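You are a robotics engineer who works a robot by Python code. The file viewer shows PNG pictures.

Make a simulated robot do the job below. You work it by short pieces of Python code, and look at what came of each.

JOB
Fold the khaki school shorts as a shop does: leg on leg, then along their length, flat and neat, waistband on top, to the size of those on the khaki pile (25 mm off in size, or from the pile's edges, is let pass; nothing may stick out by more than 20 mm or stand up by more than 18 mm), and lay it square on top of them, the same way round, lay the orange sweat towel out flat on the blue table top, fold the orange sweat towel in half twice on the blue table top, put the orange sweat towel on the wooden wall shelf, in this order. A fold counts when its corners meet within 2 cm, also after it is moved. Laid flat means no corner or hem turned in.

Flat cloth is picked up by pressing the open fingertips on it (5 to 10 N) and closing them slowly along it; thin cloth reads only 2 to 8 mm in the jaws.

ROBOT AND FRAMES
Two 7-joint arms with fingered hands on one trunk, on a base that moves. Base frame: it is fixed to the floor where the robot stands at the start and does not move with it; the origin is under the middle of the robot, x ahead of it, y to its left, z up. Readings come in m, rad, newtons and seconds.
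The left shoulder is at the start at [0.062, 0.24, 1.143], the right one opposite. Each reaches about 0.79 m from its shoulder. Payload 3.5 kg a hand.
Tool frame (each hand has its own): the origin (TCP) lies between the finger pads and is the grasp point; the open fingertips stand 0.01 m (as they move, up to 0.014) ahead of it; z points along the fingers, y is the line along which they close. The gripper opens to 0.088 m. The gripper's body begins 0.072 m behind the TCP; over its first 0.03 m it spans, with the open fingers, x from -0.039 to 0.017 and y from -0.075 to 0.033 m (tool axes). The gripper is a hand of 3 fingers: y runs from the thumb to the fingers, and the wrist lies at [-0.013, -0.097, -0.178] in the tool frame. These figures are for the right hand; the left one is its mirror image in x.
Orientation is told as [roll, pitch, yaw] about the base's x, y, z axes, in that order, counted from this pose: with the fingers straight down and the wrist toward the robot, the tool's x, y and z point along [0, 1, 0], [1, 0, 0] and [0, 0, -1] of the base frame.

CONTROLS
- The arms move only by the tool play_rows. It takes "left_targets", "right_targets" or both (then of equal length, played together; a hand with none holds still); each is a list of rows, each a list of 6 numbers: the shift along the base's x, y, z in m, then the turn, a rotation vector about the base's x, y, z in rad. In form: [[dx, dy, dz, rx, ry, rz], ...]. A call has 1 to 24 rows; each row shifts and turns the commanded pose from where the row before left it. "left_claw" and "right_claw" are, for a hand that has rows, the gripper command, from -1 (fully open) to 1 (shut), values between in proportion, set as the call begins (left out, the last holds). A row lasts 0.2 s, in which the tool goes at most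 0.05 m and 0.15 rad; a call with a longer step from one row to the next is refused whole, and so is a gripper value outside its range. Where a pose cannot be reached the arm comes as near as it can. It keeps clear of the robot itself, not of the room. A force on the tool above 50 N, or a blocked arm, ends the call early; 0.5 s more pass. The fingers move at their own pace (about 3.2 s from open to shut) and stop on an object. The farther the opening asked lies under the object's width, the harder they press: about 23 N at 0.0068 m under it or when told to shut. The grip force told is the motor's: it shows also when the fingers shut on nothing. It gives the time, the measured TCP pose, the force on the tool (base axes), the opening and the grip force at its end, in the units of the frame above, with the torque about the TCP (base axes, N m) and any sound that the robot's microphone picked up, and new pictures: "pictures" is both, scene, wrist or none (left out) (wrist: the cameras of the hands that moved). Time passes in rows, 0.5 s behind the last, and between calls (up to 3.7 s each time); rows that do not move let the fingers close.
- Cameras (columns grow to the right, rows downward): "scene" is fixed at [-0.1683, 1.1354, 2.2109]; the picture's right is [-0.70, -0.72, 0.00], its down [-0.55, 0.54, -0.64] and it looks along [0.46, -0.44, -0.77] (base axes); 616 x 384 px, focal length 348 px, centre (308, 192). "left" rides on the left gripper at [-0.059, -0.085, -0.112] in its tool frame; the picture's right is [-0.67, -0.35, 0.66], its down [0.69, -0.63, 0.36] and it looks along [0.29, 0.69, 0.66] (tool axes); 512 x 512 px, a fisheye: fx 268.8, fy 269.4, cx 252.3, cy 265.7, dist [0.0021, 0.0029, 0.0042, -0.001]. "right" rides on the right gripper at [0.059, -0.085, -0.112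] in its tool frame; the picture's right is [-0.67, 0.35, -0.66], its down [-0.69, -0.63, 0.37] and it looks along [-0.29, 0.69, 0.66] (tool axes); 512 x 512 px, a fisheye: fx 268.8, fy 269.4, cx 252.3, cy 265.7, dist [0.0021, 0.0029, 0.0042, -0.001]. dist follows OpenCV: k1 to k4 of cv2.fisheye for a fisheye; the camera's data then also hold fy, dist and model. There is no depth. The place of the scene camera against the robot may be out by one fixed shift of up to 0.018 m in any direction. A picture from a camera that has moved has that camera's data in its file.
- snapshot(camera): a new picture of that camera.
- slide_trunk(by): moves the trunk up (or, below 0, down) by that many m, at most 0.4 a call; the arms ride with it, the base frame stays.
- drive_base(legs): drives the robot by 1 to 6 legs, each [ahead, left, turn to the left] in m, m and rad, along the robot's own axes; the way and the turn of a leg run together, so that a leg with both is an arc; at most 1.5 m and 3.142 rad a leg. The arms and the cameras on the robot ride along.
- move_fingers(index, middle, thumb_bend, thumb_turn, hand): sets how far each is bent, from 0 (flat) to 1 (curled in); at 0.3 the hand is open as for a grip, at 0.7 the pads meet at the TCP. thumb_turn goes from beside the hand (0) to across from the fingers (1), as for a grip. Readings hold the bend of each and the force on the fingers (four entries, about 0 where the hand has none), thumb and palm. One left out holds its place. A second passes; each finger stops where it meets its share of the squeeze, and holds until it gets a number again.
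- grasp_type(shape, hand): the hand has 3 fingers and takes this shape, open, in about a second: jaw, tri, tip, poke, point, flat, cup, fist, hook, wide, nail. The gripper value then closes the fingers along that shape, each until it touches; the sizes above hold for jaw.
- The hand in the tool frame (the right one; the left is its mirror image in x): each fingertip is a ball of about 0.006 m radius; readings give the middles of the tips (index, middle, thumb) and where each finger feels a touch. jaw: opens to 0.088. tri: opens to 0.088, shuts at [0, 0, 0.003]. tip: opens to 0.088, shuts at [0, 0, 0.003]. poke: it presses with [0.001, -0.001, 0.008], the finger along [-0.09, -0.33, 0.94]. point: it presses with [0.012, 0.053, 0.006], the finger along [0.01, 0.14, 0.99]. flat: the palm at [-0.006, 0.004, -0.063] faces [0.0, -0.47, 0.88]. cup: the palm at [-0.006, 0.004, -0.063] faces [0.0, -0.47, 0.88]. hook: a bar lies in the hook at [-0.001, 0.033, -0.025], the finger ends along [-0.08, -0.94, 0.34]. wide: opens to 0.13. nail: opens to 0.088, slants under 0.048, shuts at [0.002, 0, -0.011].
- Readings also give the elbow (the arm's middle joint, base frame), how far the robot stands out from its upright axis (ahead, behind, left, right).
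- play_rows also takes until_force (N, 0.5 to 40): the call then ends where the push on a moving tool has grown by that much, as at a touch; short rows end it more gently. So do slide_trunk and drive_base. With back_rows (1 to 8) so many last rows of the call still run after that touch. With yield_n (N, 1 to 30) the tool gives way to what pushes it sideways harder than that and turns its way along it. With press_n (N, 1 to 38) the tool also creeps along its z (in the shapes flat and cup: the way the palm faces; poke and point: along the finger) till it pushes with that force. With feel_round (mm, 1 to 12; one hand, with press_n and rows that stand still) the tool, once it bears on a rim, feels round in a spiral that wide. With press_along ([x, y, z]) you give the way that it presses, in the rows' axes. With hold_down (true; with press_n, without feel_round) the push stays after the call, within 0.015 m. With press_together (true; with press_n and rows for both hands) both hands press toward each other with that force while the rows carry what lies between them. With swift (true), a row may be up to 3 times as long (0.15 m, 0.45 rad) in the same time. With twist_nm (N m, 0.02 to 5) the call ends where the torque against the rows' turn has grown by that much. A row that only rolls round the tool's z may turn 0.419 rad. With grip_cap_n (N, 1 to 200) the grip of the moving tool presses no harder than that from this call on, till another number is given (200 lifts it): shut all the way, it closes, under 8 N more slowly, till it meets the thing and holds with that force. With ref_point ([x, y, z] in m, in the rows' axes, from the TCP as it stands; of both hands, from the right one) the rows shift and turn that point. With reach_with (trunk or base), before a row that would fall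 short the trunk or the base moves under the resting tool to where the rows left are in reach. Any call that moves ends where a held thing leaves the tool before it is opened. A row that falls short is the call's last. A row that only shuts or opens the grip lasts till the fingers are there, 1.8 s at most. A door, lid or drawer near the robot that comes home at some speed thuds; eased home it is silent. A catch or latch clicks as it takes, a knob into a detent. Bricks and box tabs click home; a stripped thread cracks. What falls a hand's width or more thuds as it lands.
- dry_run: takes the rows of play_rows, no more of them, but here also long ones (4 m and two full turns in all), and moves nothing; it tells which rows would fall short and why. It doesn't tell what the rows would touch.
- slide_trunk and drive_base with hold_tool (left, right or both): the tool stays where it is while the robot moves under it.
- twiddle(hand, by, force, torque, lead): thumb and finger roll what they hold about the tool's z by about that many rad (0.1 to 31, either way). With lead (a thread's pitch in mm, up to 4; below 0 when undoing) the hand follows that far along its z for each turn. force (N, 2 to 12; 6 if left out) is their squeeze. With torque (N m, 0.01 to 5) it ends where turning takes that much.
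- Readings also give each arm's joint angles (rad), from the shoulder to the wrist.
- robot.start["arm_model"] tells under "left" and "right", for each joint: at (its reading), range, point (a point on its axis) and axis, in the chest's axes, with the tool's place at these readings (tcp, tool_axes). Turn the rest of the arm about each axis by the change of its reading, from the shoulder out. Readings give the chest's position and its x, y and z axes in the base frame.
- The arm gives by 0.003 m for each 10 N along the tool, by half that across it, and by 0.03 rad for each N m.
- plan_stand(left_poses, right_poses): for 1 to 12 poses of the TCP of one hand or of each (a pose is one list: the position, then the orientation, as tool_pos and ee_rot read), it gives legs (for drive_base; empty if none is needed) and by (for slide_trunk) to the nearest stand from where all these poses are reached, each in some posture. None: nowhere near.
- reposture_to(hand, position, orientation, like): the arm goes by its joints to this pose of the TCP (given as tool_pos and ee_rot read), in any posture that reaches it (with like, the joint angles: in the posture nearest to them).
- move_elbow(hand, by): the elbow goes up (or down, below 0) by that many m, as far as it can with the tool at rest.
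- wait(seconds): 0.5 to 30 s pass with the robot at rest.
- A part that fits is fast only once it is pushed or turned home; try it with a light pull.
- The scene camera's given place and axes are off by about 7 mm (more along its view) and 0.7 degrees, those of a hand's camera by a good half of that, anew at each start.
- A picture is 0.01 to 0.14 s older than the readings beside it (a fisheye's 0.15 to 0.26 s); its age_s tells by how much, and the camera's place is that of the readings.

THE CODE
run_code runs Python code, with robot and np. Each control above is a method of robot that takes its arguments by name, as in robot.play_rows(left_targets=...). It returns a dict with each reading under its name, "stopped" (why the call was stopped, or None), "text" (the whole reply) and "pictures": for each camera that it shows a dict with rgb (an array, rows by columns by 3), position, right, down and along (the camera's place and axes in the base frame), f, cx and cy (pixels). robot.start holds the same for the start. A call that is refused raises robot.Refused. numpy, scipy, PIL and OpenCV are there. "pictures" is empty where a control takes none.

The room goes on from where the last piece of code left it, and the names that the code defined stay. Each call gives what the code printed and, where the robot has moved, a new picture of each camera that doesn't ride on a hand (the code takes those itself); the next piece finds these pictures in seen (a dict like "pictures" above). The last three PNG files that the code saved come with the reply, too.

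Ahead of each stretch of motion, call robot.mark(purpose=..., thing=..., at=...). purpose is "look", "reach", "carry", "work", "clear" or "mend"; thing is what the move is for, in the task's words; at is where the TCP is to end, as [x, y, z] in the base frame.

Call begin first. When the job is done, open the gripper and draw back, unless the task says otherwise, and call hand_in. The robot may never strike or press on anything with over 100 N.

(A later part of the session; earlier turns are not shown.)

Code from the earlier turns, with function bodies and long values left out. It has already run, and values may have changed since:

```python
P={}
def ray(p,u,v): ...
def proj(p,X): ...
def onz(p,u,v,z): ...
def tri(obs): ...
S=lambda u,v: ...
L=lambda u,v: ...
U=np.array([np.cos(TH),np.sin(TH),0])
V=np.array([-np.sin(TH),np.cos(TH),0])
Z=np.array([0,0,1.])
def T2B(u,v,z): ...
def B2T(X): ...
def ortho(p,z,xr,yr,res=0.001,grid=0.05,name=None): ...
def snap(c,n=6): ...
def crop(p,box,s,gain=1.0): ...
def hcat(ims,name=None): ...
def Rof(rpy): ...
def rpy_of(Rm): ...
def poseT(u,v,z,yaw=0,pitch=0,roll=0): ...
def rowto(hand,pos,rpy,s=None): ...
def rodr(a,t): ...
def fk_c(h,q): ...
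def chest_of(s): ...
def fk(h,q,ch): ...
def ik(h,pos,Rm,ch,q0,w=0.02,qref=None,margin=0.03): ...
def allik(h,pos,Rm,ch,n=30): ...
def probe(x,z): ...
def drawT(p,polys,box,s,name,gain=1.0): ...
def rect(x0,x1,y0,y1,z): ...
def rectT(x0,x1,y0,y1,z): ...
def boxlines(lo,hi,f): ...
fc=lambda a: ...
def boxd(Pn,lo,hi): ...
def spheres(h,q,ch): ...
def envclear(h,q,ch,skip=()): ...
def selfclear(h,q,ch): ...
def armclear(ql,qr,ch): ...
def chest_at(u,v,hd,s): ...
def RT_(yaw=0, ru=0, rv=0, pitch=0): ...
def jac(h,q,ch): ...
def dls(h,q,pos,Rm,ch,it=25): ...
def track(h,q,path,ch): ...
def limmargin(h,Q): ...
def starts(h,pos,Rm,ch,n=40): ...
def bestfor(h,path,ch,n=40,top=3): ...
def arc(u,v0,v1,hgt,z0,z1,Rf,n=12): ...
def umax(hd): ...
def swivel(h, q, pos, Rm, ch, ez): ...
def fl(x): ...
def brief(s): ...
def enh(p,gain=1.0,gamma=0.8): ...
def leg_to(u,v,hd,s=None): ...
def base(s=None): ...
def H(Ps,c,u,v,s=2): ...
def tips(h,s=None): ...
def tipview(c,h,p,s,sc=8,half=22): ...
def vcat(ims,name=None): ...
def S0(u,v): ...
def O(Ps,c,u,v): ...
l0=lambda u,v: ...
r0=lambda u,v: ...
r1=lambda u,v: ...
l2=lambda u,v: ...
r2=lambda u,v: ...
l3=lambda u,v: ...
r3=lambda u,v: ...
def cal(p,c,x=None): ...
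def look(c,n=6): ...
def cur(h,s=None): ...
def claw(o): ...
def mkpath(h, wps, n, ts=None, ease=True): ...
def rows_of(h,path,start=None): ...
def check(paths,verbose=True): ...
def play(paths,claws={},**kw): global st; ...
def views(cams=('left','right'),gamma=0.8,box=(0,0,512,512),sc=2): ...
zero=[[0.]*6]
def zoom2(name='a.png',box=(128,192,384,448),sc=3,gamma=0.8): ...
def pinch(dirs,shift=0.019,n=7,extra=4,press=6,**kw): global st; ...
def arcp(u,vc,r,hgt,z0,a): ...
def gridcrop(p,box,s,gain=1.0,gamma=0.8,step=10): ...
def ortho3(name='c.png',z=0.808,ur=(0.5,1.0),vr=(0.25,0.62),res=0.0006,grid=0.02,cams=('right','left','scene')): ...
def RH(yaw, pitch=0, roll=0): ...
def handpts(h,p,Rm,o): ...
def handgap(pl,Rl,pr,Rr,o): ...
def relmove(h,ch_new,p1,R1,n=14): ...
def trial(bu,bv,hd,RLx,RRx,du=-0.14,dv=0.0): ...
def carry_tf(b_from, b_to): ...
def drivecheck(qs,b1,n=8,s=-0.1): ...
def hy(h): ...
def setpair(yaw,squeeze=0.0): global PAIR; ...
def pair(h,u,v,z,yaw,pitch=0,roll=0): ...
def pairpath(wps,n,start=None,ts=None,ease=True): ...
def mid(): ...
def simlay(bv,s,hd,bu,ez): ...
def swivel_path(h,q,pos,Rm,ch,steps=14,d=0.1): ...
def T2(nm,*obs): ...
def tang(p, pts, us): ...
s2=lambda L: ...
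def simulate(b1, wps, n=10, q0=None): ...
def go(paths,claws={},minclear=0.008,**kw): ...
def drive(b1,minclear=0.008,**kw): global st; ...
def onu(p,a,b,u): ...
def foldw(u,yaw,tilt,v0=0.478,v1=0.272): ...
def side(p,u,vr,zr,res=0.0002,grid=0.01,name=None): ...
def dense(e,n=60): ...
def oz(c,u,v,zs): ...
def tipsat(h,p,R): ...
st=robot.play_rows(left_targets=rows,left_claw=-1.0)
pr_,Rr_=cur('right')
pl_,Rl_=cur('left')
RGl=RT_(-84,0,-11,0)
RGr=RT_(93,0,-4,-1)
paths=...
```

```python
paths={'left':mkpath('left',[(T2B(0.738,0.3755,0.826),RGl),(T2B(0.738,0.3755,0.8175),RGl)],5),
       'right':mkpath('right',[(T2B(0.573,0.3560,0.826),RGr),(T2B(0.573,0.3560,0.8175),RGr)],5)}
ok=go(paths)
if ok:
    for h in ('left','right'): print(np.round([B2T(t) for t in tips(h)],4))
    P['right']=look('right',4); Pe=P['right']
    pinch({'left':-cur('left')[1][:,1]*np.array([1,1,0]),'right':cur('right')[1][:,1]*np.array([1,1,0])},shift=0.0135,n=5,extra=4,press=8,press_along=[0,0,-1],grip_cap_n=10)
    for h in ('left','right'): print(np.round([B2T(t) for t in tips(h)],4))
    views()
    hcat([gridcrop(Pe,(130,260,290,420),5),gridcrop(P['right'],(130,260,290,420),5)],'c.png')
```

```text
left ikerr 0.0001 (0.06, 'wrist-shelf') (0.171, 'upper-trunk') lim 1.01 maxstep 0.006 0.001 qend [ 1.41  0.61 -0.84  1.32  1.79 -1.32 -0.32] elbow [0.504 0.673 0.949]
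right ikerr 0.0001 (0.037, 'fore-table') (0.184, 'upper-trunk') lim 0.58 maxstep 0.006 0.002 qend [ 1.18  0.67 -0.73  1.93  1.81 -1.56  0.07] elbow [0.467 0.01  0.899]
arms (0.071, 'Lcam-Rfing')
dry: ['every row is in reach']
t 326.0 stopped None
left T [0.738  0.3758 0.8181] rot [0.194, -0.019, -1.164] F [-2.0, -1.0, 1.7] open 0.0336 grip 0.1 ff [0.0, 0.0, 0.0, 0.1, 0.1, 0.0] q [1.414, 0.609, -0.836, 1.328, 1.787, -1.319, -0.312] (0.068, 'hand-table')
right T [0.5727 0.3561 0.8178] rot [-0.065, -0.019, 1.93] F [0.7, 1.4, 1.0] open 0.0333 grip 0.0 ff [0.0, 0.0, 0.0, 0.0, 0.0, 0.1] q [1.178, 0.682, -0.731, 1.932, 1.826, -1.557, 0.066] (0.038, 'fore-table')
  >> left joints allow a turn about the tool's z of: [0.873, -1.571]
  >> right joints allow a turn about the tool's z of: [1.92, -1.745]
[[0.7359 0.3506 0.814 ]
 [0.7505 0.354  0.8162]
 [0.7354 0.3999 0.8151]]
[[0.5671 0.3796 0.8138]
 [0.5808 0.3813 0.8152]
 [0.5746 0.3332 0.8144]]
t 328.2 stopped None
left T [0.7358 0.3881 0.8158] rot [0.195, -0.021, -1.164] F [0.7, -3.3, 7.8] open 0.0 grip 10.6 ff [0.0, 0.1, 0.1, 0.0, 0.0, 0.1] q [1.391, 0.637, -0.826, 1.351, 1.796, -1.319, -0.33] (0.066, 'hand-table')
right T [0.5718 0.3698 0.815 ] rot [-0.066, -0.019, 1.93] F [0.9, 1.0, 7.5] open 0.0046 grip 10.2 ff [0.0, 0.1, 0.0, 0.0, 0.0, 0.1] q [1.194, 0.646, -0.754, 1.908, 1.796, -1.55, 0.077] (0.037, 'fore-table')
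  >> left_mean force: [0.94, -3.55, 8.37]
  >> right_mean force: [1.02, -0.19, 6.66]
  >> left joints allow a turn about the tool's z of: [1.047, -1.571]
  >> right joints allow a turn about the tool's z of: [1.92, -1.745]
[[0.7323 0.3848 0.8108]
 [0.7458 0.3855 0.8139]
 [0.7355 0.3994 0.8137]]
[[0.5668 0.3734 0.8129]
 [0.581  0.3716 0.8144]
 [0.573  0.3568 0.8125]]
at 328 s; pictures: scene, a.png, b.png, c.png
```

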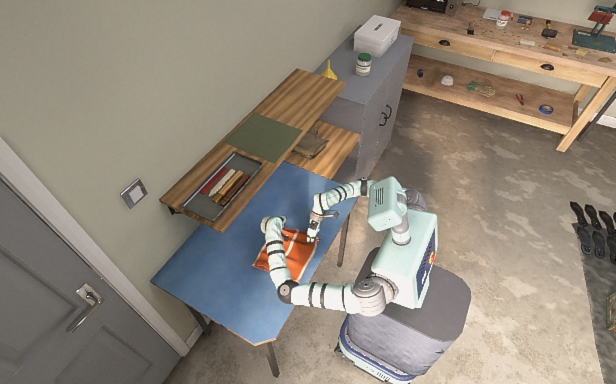

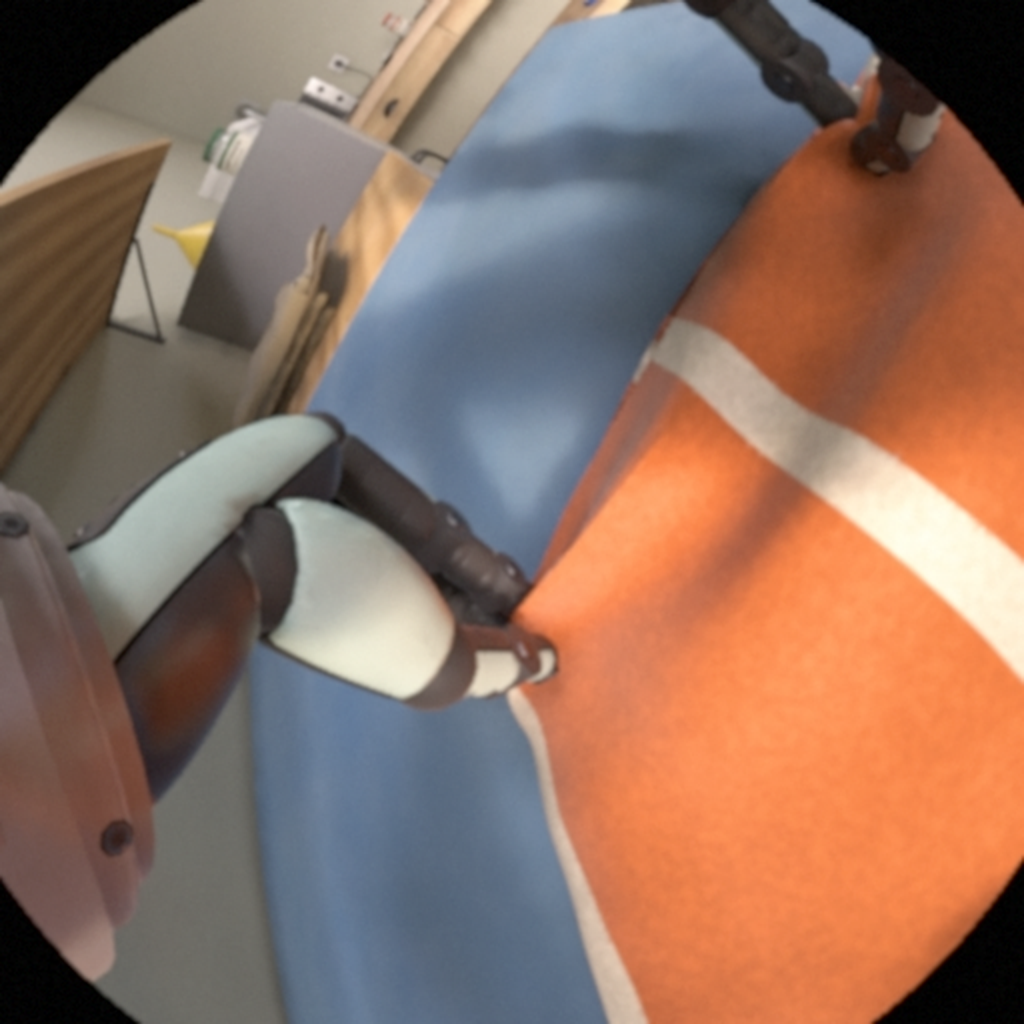

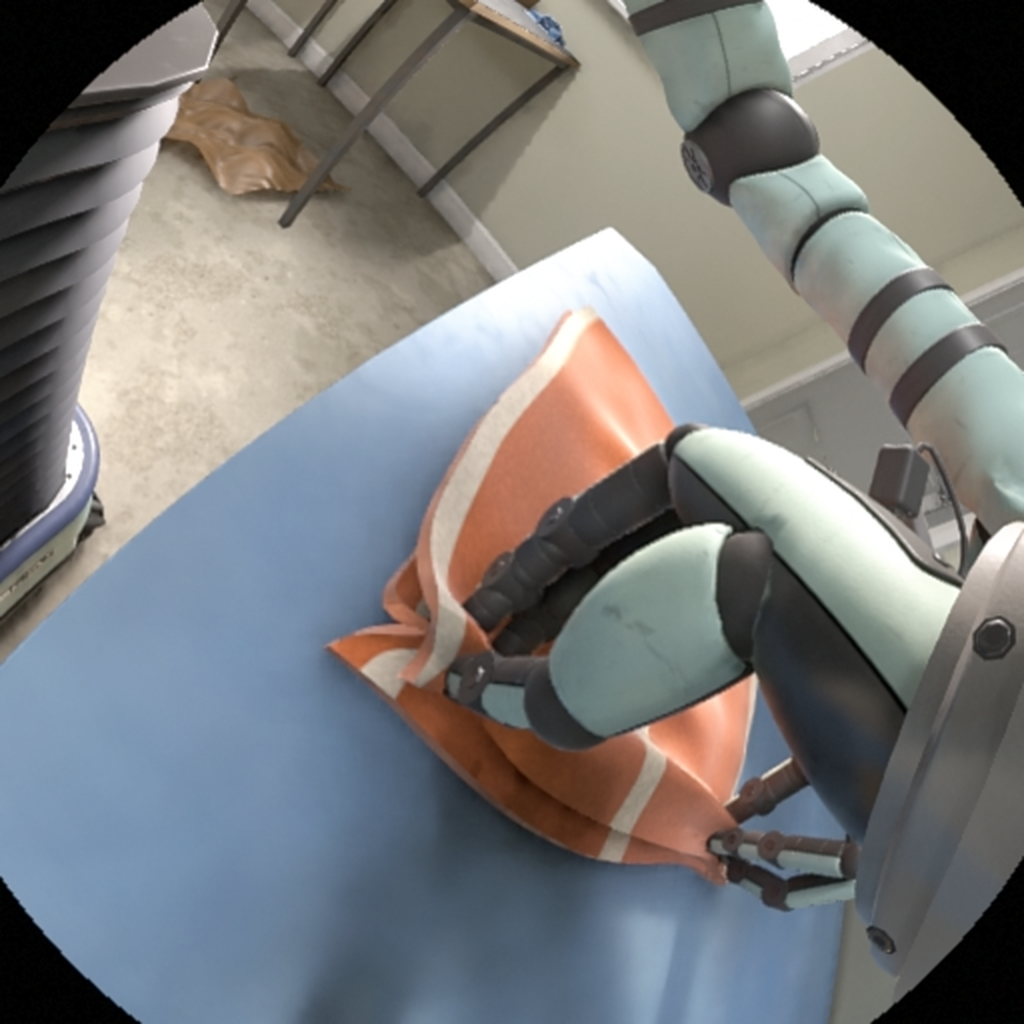

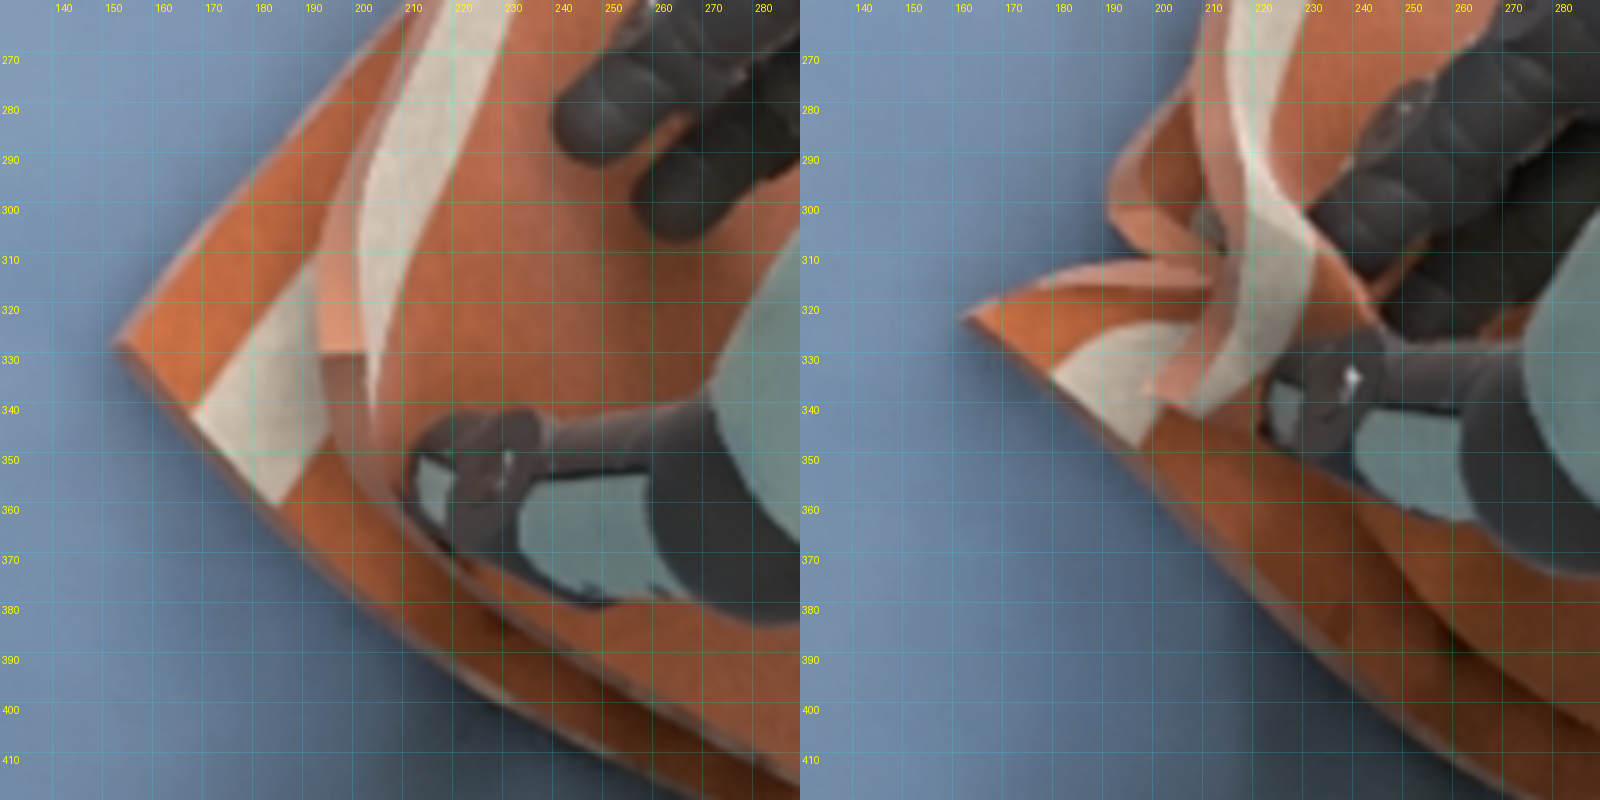

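```python
brief(st)
pr_,Rr_=cur('right'); pl_,Rl_=cur('left')
EV=V*np.cos(np.radians(3))-U*np.sin(np.radians(3))
paths={'left':mkpath('left',[(pl_+Z*0.016+EV*0.003,Rl_),(pl_+Z*0.036+EV*0.020,RT_(-84,0,-13,0))],6),
       'right':mkpath('right',[(pr_+Z*0.016+EV*0.003,Rr_),(pr_+Z*0.036+EV*0.020,Rr_)],6)}
robot.mark(purpose='work',thing='orange sweat towel (second fold, right edge onto left edge)',at=fl(T2B(0.562,0.53,0.84)))
ok=go(paths)
views()
hcat([gridcrop(P['right'],(130,230,300,420),5),gridcrop(P['right'],(270,370,400,490),7)],'c.png')
```

```text
t 328.2 stopped None
left T [0.7358 0.3881 0.8158] rot [0.195, -0.021, -1.164] F [0.7, -3.3, 7.8] open 0.0 grip 10.6 ff [0.0, 0.1, 0.1, 0.0, 0.0, 0.1] q [1.391, 0.637, -0.826, 1.351, 1.796, -1.319, -0.33] (0.066, 'hand-table')
right T [0.5718 0.3698 0.815 ] rot [-0.066, -0.019, 1.93] F [0.9, 1.0, 7.5] open 0.0046 grip 10.2 ff [0.0, 0.1, 0.0, 0.0, 0.0, 0.1] q [1.194, 0.646, -0.754, 1.908, 1.796, -1.55, 0.077] (0.037, 'fore-table')
  >> left_mean force: [0.94, -3.55, 8.37]
  >> right_mean force: [1.02, -0.19, 6.66]
  >> left joints allow a turn about the tool's z of: [1.047, -1.571]
  >> right joints allow a turn about the tool's z of: [1.92, -1.745]
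left ikerr 0.0001 (0.057, 'wrist-shelf') (0.175, 'upper-trunk') lim 1.02 maxstep 0.009 0.010 qend [ 1.41  0.72 -0.8   1.42  1.85 -1.36 -0.31] elbow [0.497 0.702 0.964]
right ikerr 0.0001 (0.039, 'fore-table') (0.177, 'upper-trunk') lim 0.61 maxstep 0.009 0.000 qend [ 1.3   0.61 -0.77  1.88  1.84 -1.58  0.16] elbow [0.487 0.038 0.922]
arms (0.067, 'Lcam-Rfing')
dry: ['every row is in reach']
t 330.2 stopped None
left T [0.7356 0.4091 0.8488] rot [0.213, -0.019, -1.164] F [-1.9, -0.4, 1.8] open 0.0 grip 9.9 ff [0.0, 0.0, 0.0, 0.0, 0.0, 0.0] q [1.415, 0.716, -0.799, 1.421, 1.852, -1.372, -0.291] (0.056, 'wrist-shelf')
right T [0.5709 0.3895 0.848 ] rot [-0.065, -0.017, 1.93] F [1.6, 0.8, -1.1] open 0.0023 grip 10.1 ff [0.1, 0.1, 0.1, 0.0, 0.0, 0.0] q [1.3, 0.625, -0.77, 1.899, 1.841, -1.573, 0.166] (0.062, 'fore-table')
  >> left joints allow a turn about the tool's z of: [1.222, -1.571]
  >> right joints allow a turn about the tool's z of: [1.92, -1.571]
at 330 s; pictures: scene, a.png, b.png, c.png
```

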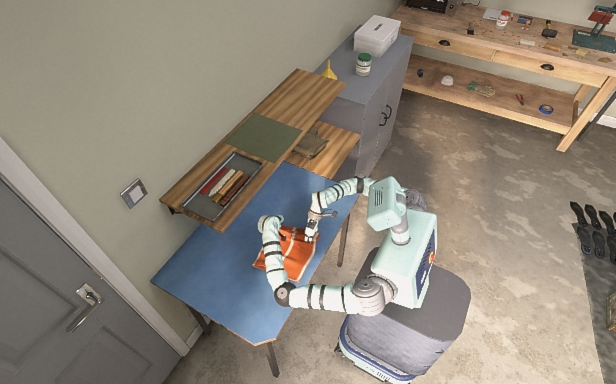

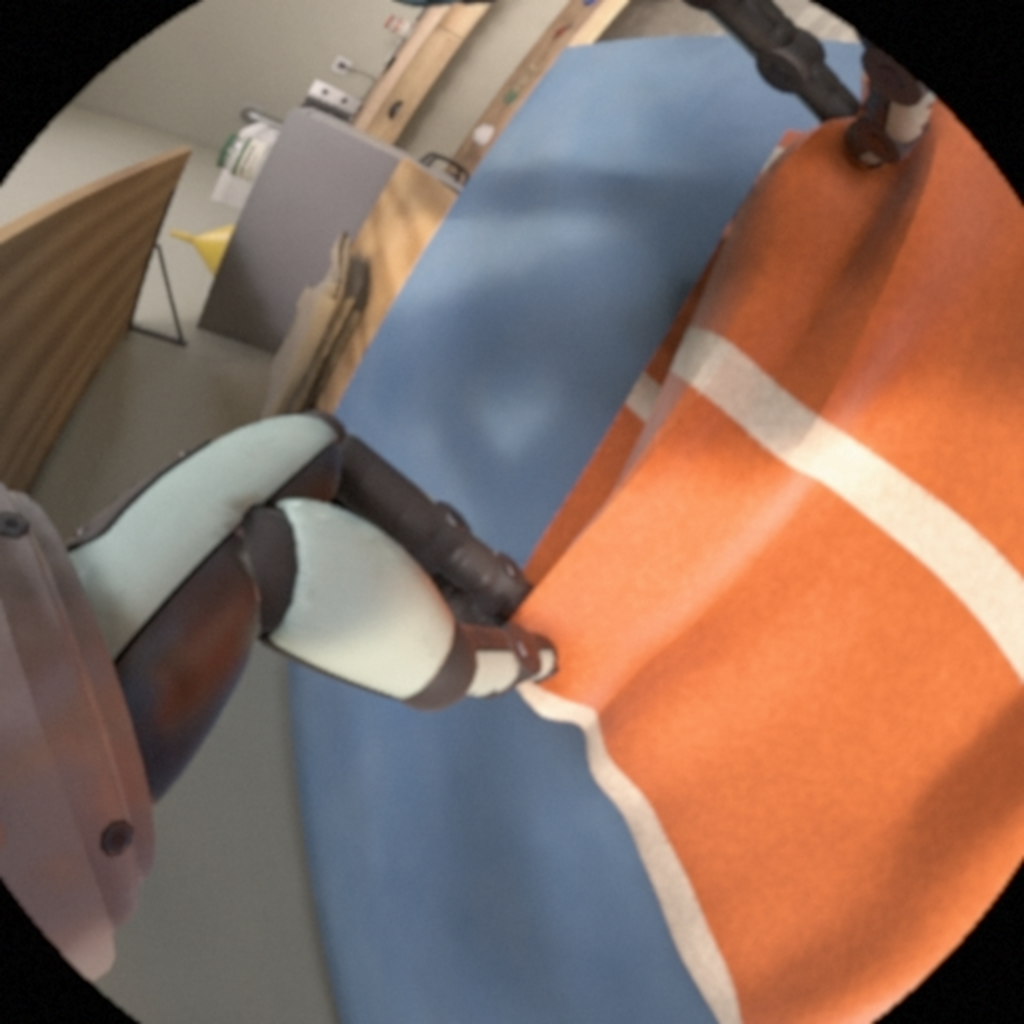

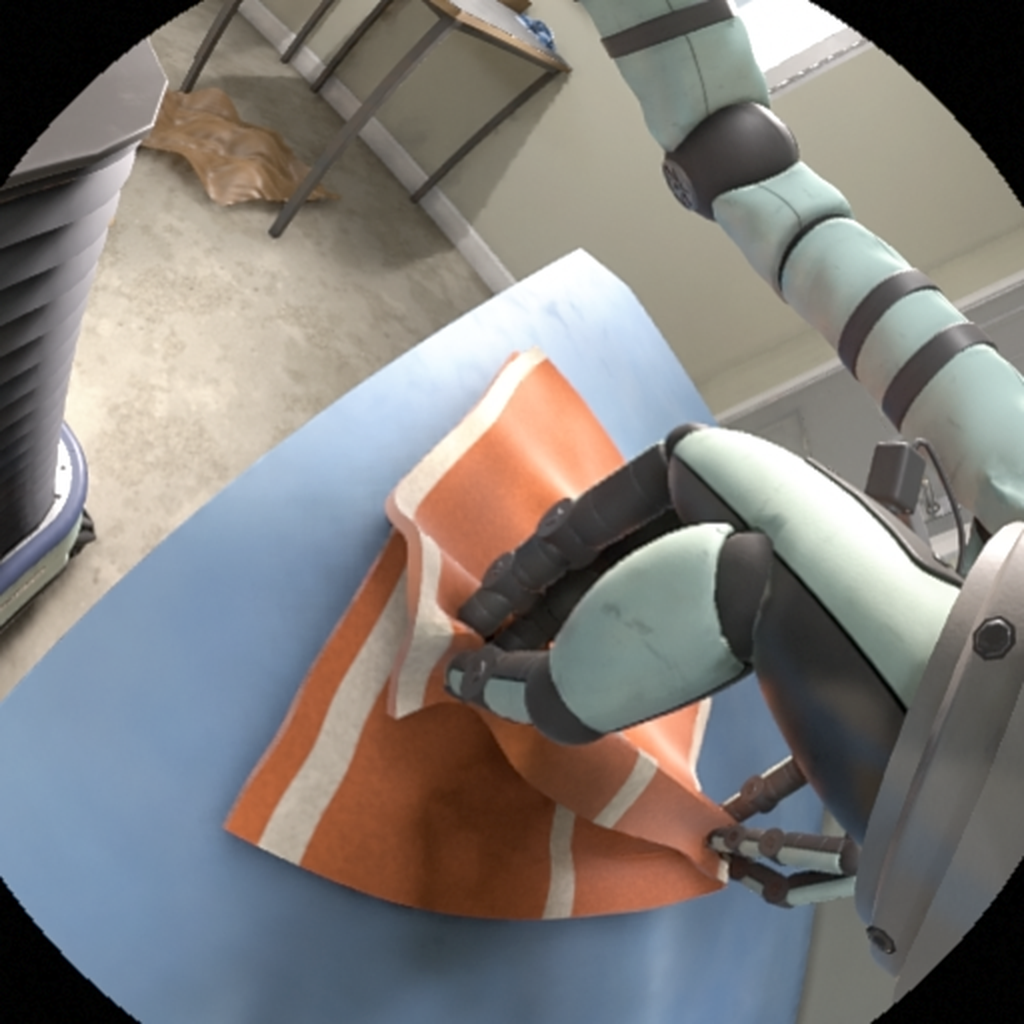

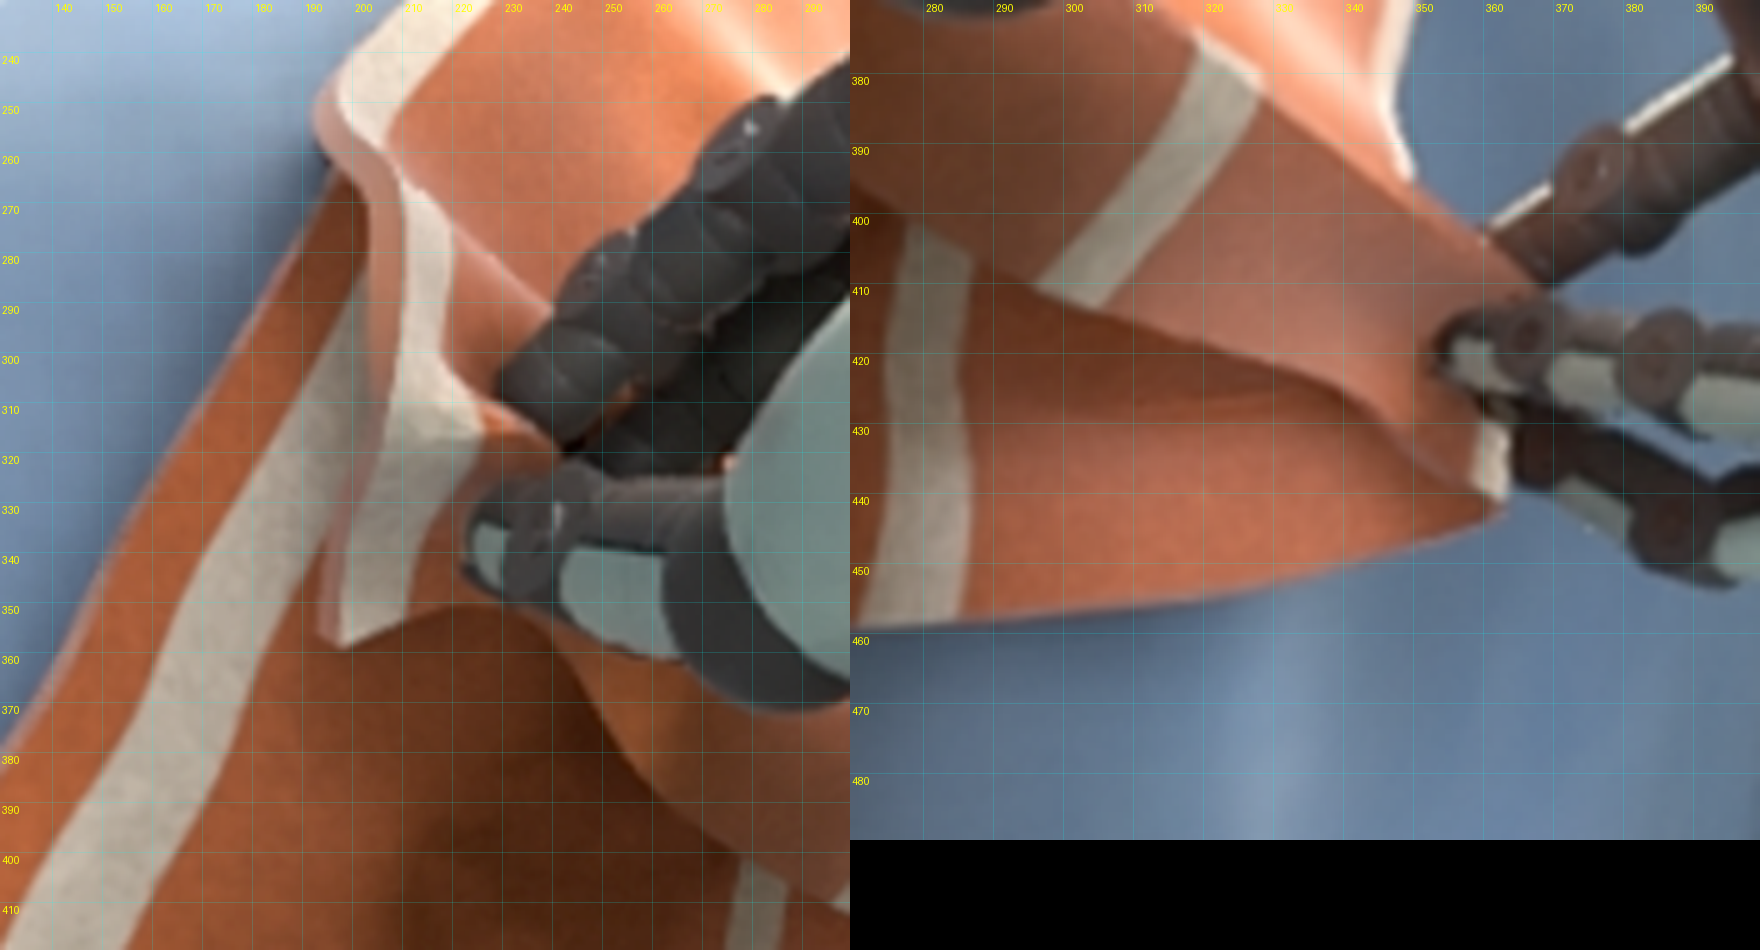

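```python
for a in ((228,826),(300,864),(400,903),(480,918),(568,917),(650,908)): oz('right',(a[0]+.5)/2-.5,(a[1]+.5)/2-.5,(0.803,))
X=T2('lower mid stripe',H(P,'left',625,405),H(P,'right',568,917))
oz('right',256.5,176,(0.804,))
ortho3('c.png',0.804,(0.50,0.82),(0.28,0.64),res=0.00058,grid=0.02)
for h in ('left','right'): print(np.round([B2T(t) for t in tips(h)],4))
```

```text
right (113.75, 412.75) [(np.float64(0.5579), np.float64(0.3142), np.float64(0.803))]
right (149.75, 431.75) [(np.float64(0.5813), np.float64(0.3175), np.float64(0.803))]
right (199.75, 451.25) [(np.float64(0.6175), np.float64(0.324), np.float64(0.803))]
right (239.75, 458.75) [(np.float64(0.6512), np.float64(0.3336), np.float64(0.803))]
right (283.75, 458.25) [(np.float64(0.697), np.float64(0.3519), np.float64(0.803))]
right (324.75, 453.75) [(np.float64(0.758), np.float64(0.3779), np.float64(0.803))]
lower mid stripe [0.684 0.348 0.814] [0.0007 0.0007]
right (256.5, 176) [(np.float64(0.5247), np.float64(0.5734), np.float64(0.804))]
[[0.7321 0.4059 0.8437]
 [0.7456 0.4052 0.8471]
 [0.7353 0.4204 0.8467]]
[[0.5651 0.3929 0.8455]
 [0.5801 0.39   0.8451]
 [0.5728 0.3778 0.8459]]
at 330 s; pictures: c.png
```

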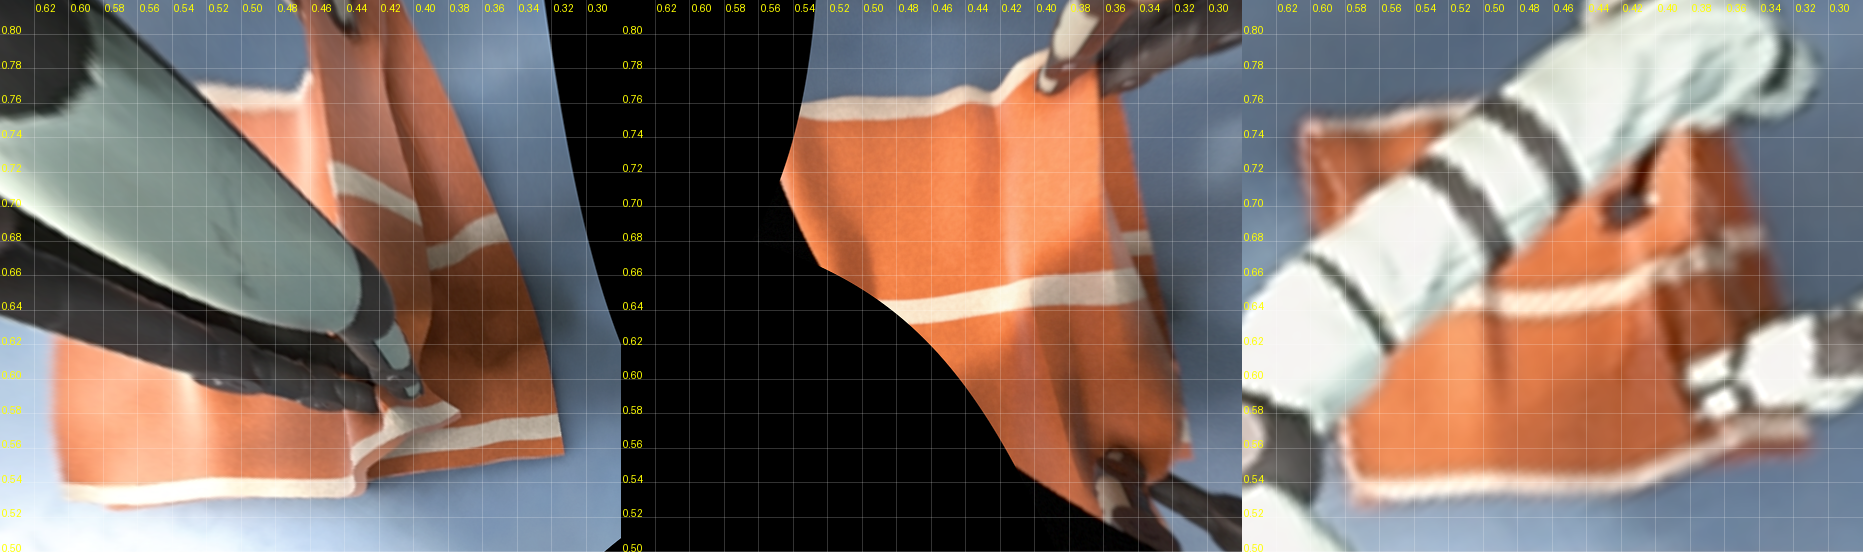

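```python
paths={'left':mkpath('left',[(T2B(0.736,0.392,0.832),RGl),(T2B(0.736,0.384,0.8205),RGl)],5),
       'right':mkpath('right',[(T2B(0.575,0.374,0.832),RGr),(T2B(0.577,0.367,0.8205),RGr)],5)}
robot.mark(purpose='mend',thing='orange sweat towel (lay the edge back and pinch both layers)',at=fl(T2B(0.577,0.36,0.816)))
ok=go(paths)
views()
ortho3('c.png',0.805,(0.50,0.82),(0.28,0.64),res=0.00058,grid=0.02)
```

```text
left ikerr 0.0002 (0.058, 'wrist-shelf') (0.174, 'upper-trunk') lim 1.01 maxstep 0.010 0.009 qend [ 1.4   0.63 -0.83  1.34  1.8  -1.33 -0.32] elbow [0.502 0.68  0.95 ]
right ikerr 0.0002 (0.042, 'fore-table') (0.178, 'upper-trunk') lim 0.62 maxstep 0.009 0.002 qend [ 1.21  0.65 -0.76  1.89  1.81 -1.55  0.07] elbow [0.473 0.019 0.904]
arms (0.066, 'Lcam-Rfing')
dry: ['every row is in reach']
t 331.6 stopped None
left T [0.7357 0.3841 0.8205] rot [0.197, -0.023, -1.169] F [-0.5, 0.1, 2.7] open 0.0 grip 10.4 ff [0.0, 0.1, 0.0, 0.1, 0.1, 0.1] q [1.4, 0.634, -0.824, 1.358, 1.798, -1.326, -0.318] (0.071, 'hand-table')
right T [0.5776 0.3665 0.8203] rot [-0.068, -0.01, 1.93] F [-0.6, 1.4, 0.1] open 0.0023 grip 10.0 ff [0.0, 0.0, 0.1, 0.0, 0.0, 0.0] q [1.216, 0.663, -0.757, 1.901, 1.819, -1.55, 0.075] (0.044, 'fore-table')
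  >> left joints allow a turn about the tool's z of: [1.047, -1.571]
  >> right joints allow a turn about the tool's z of: [1.92, -1.571]
at 332 s; pictures: scene, a.png, b.png, c.png
```

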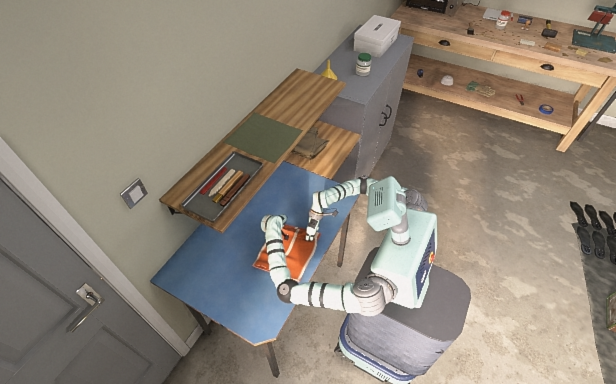

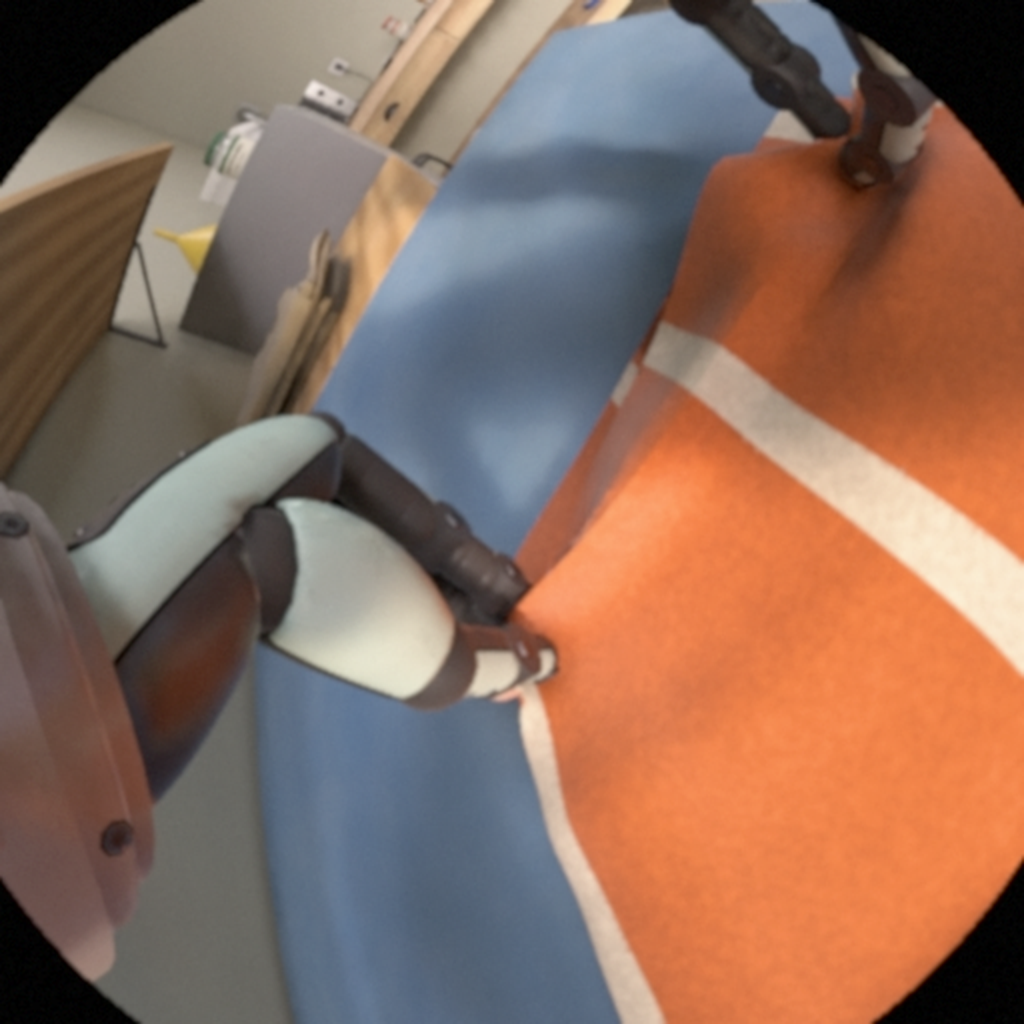

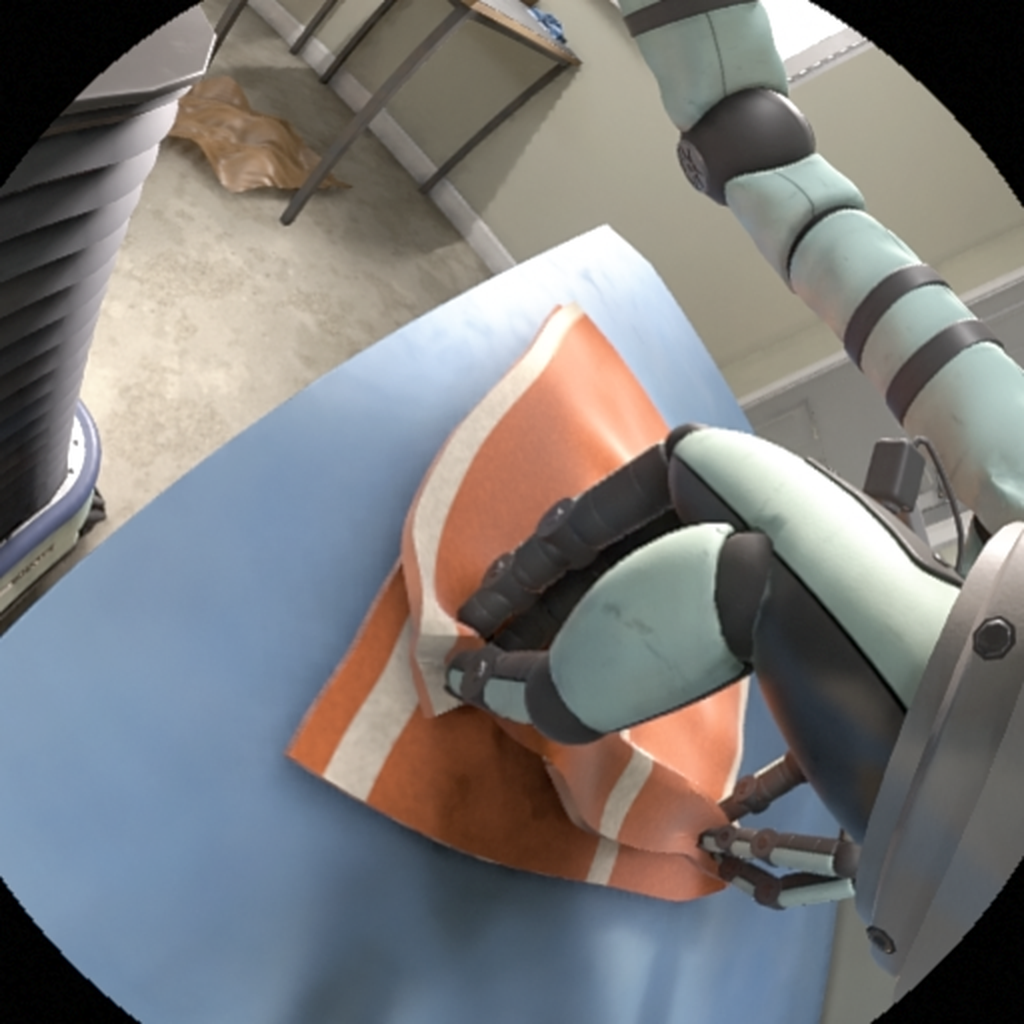

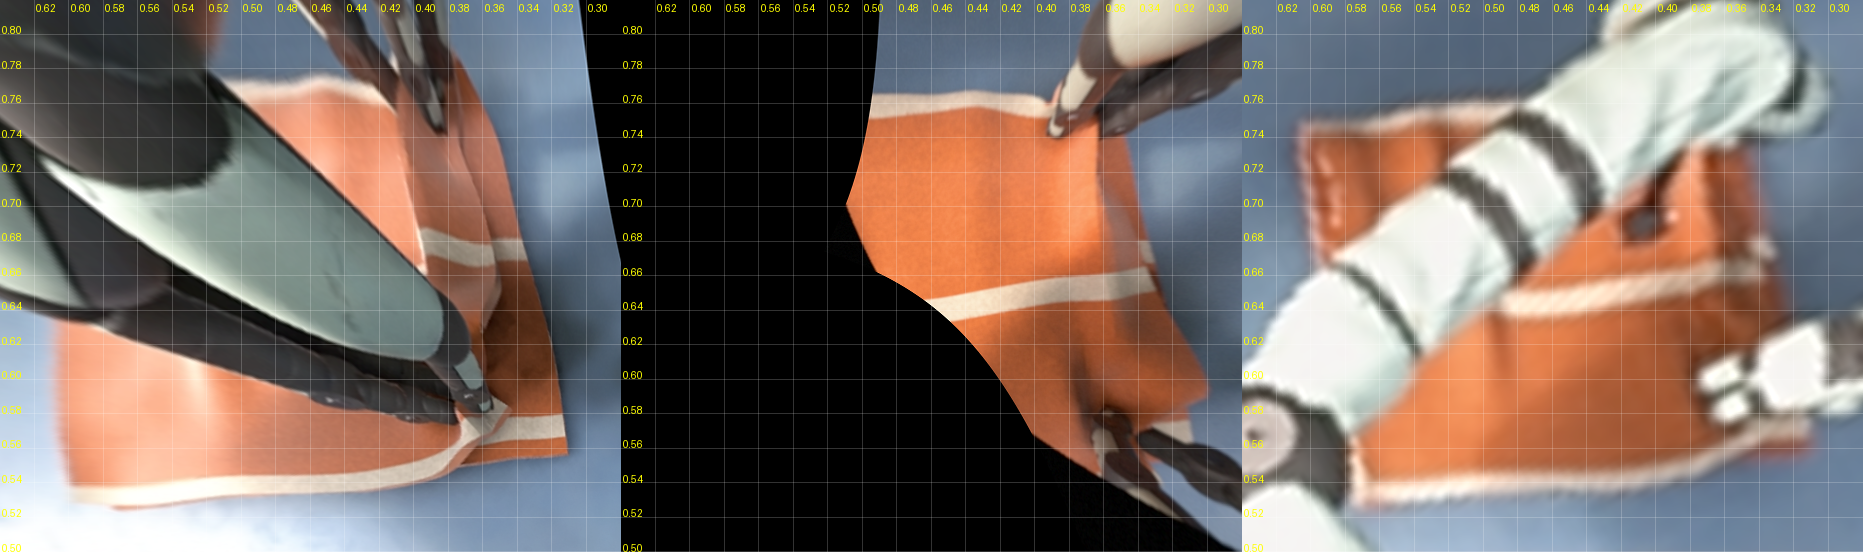

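```python
yr=cur('right')[1][:,1]*np.array([1,1,0]); yl=cur('left')[1][:,1]*np.array([1,1,0])
rr=zero*2+[fl(-yr*0.0026)+[0,0,0]]*8+[fl(Z*0.006)+[0,0,0],fl(Z*0.006+yr*0.003)+[0,0,0]]
rl=zero*2+[fl(yl*0.0026)+[0,0,0]]*8+[fl(Z*0.007)+[0,0,0],fl(Z*0.007-yl*0.008)+[0,0,0]]
st=robot.play_rows(left_targets=rl,right_targets=rr,left_claw=claw(0.049),right_claw=claw(0.049)); brief(st)
for h in ('left','right'): print(np.round([B2T(t) for t in tips(h)],4))
views()
ortho3('c.png',0.805,(0.50,0.82),(0.28,0.64),res=0.00058,grid=0.02)
```

```text
t 335.4 stopped None
left T [0.7371 0.3711 0.834 ] rot [0.196, -0.025, -1.171] F [0.6, 1.6, 1.1] open 0.0487 grip 0.0 ff [0.0, 0.0, 0.0, 0.1, 0.0, 0.0] q [1.44, 0.611, -0.829, 1.339, 1.805, -1.342, -0.288] (0.064, 'wrist-shelf')
right T [0.5779 0.3495 0.8327] rot [-0.066, -0.011, 1.93] F [0.8, 0.2, 0.0] open 0.0478 grip 0.1 ff [0.0, 0.0, 0.1, 0.1, 0.0, 0.0] q [1.213, 0.709, -0.721, 1.929, 1.874, -1.578, 0.075] (0.052, 'fore-table')
  >> left joints allow a turn about the tool's z of: [1.047, -1.571]
  >> right joints allow a turn about the tool's z of: [1.92, -1.571]
[[0.7364 0.3394 0.831 ]
 [0.7493 0.3416 0.8337]
 [0.7347 0.4019 0.8313]]
[[0.5711 0.3789 0.8298]
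 [0.586  0.3793 0.8307]
 [0.5802 0.3181 0.8293]]
at 335 s; pictures: scene, a.png, b.png, c.png
```

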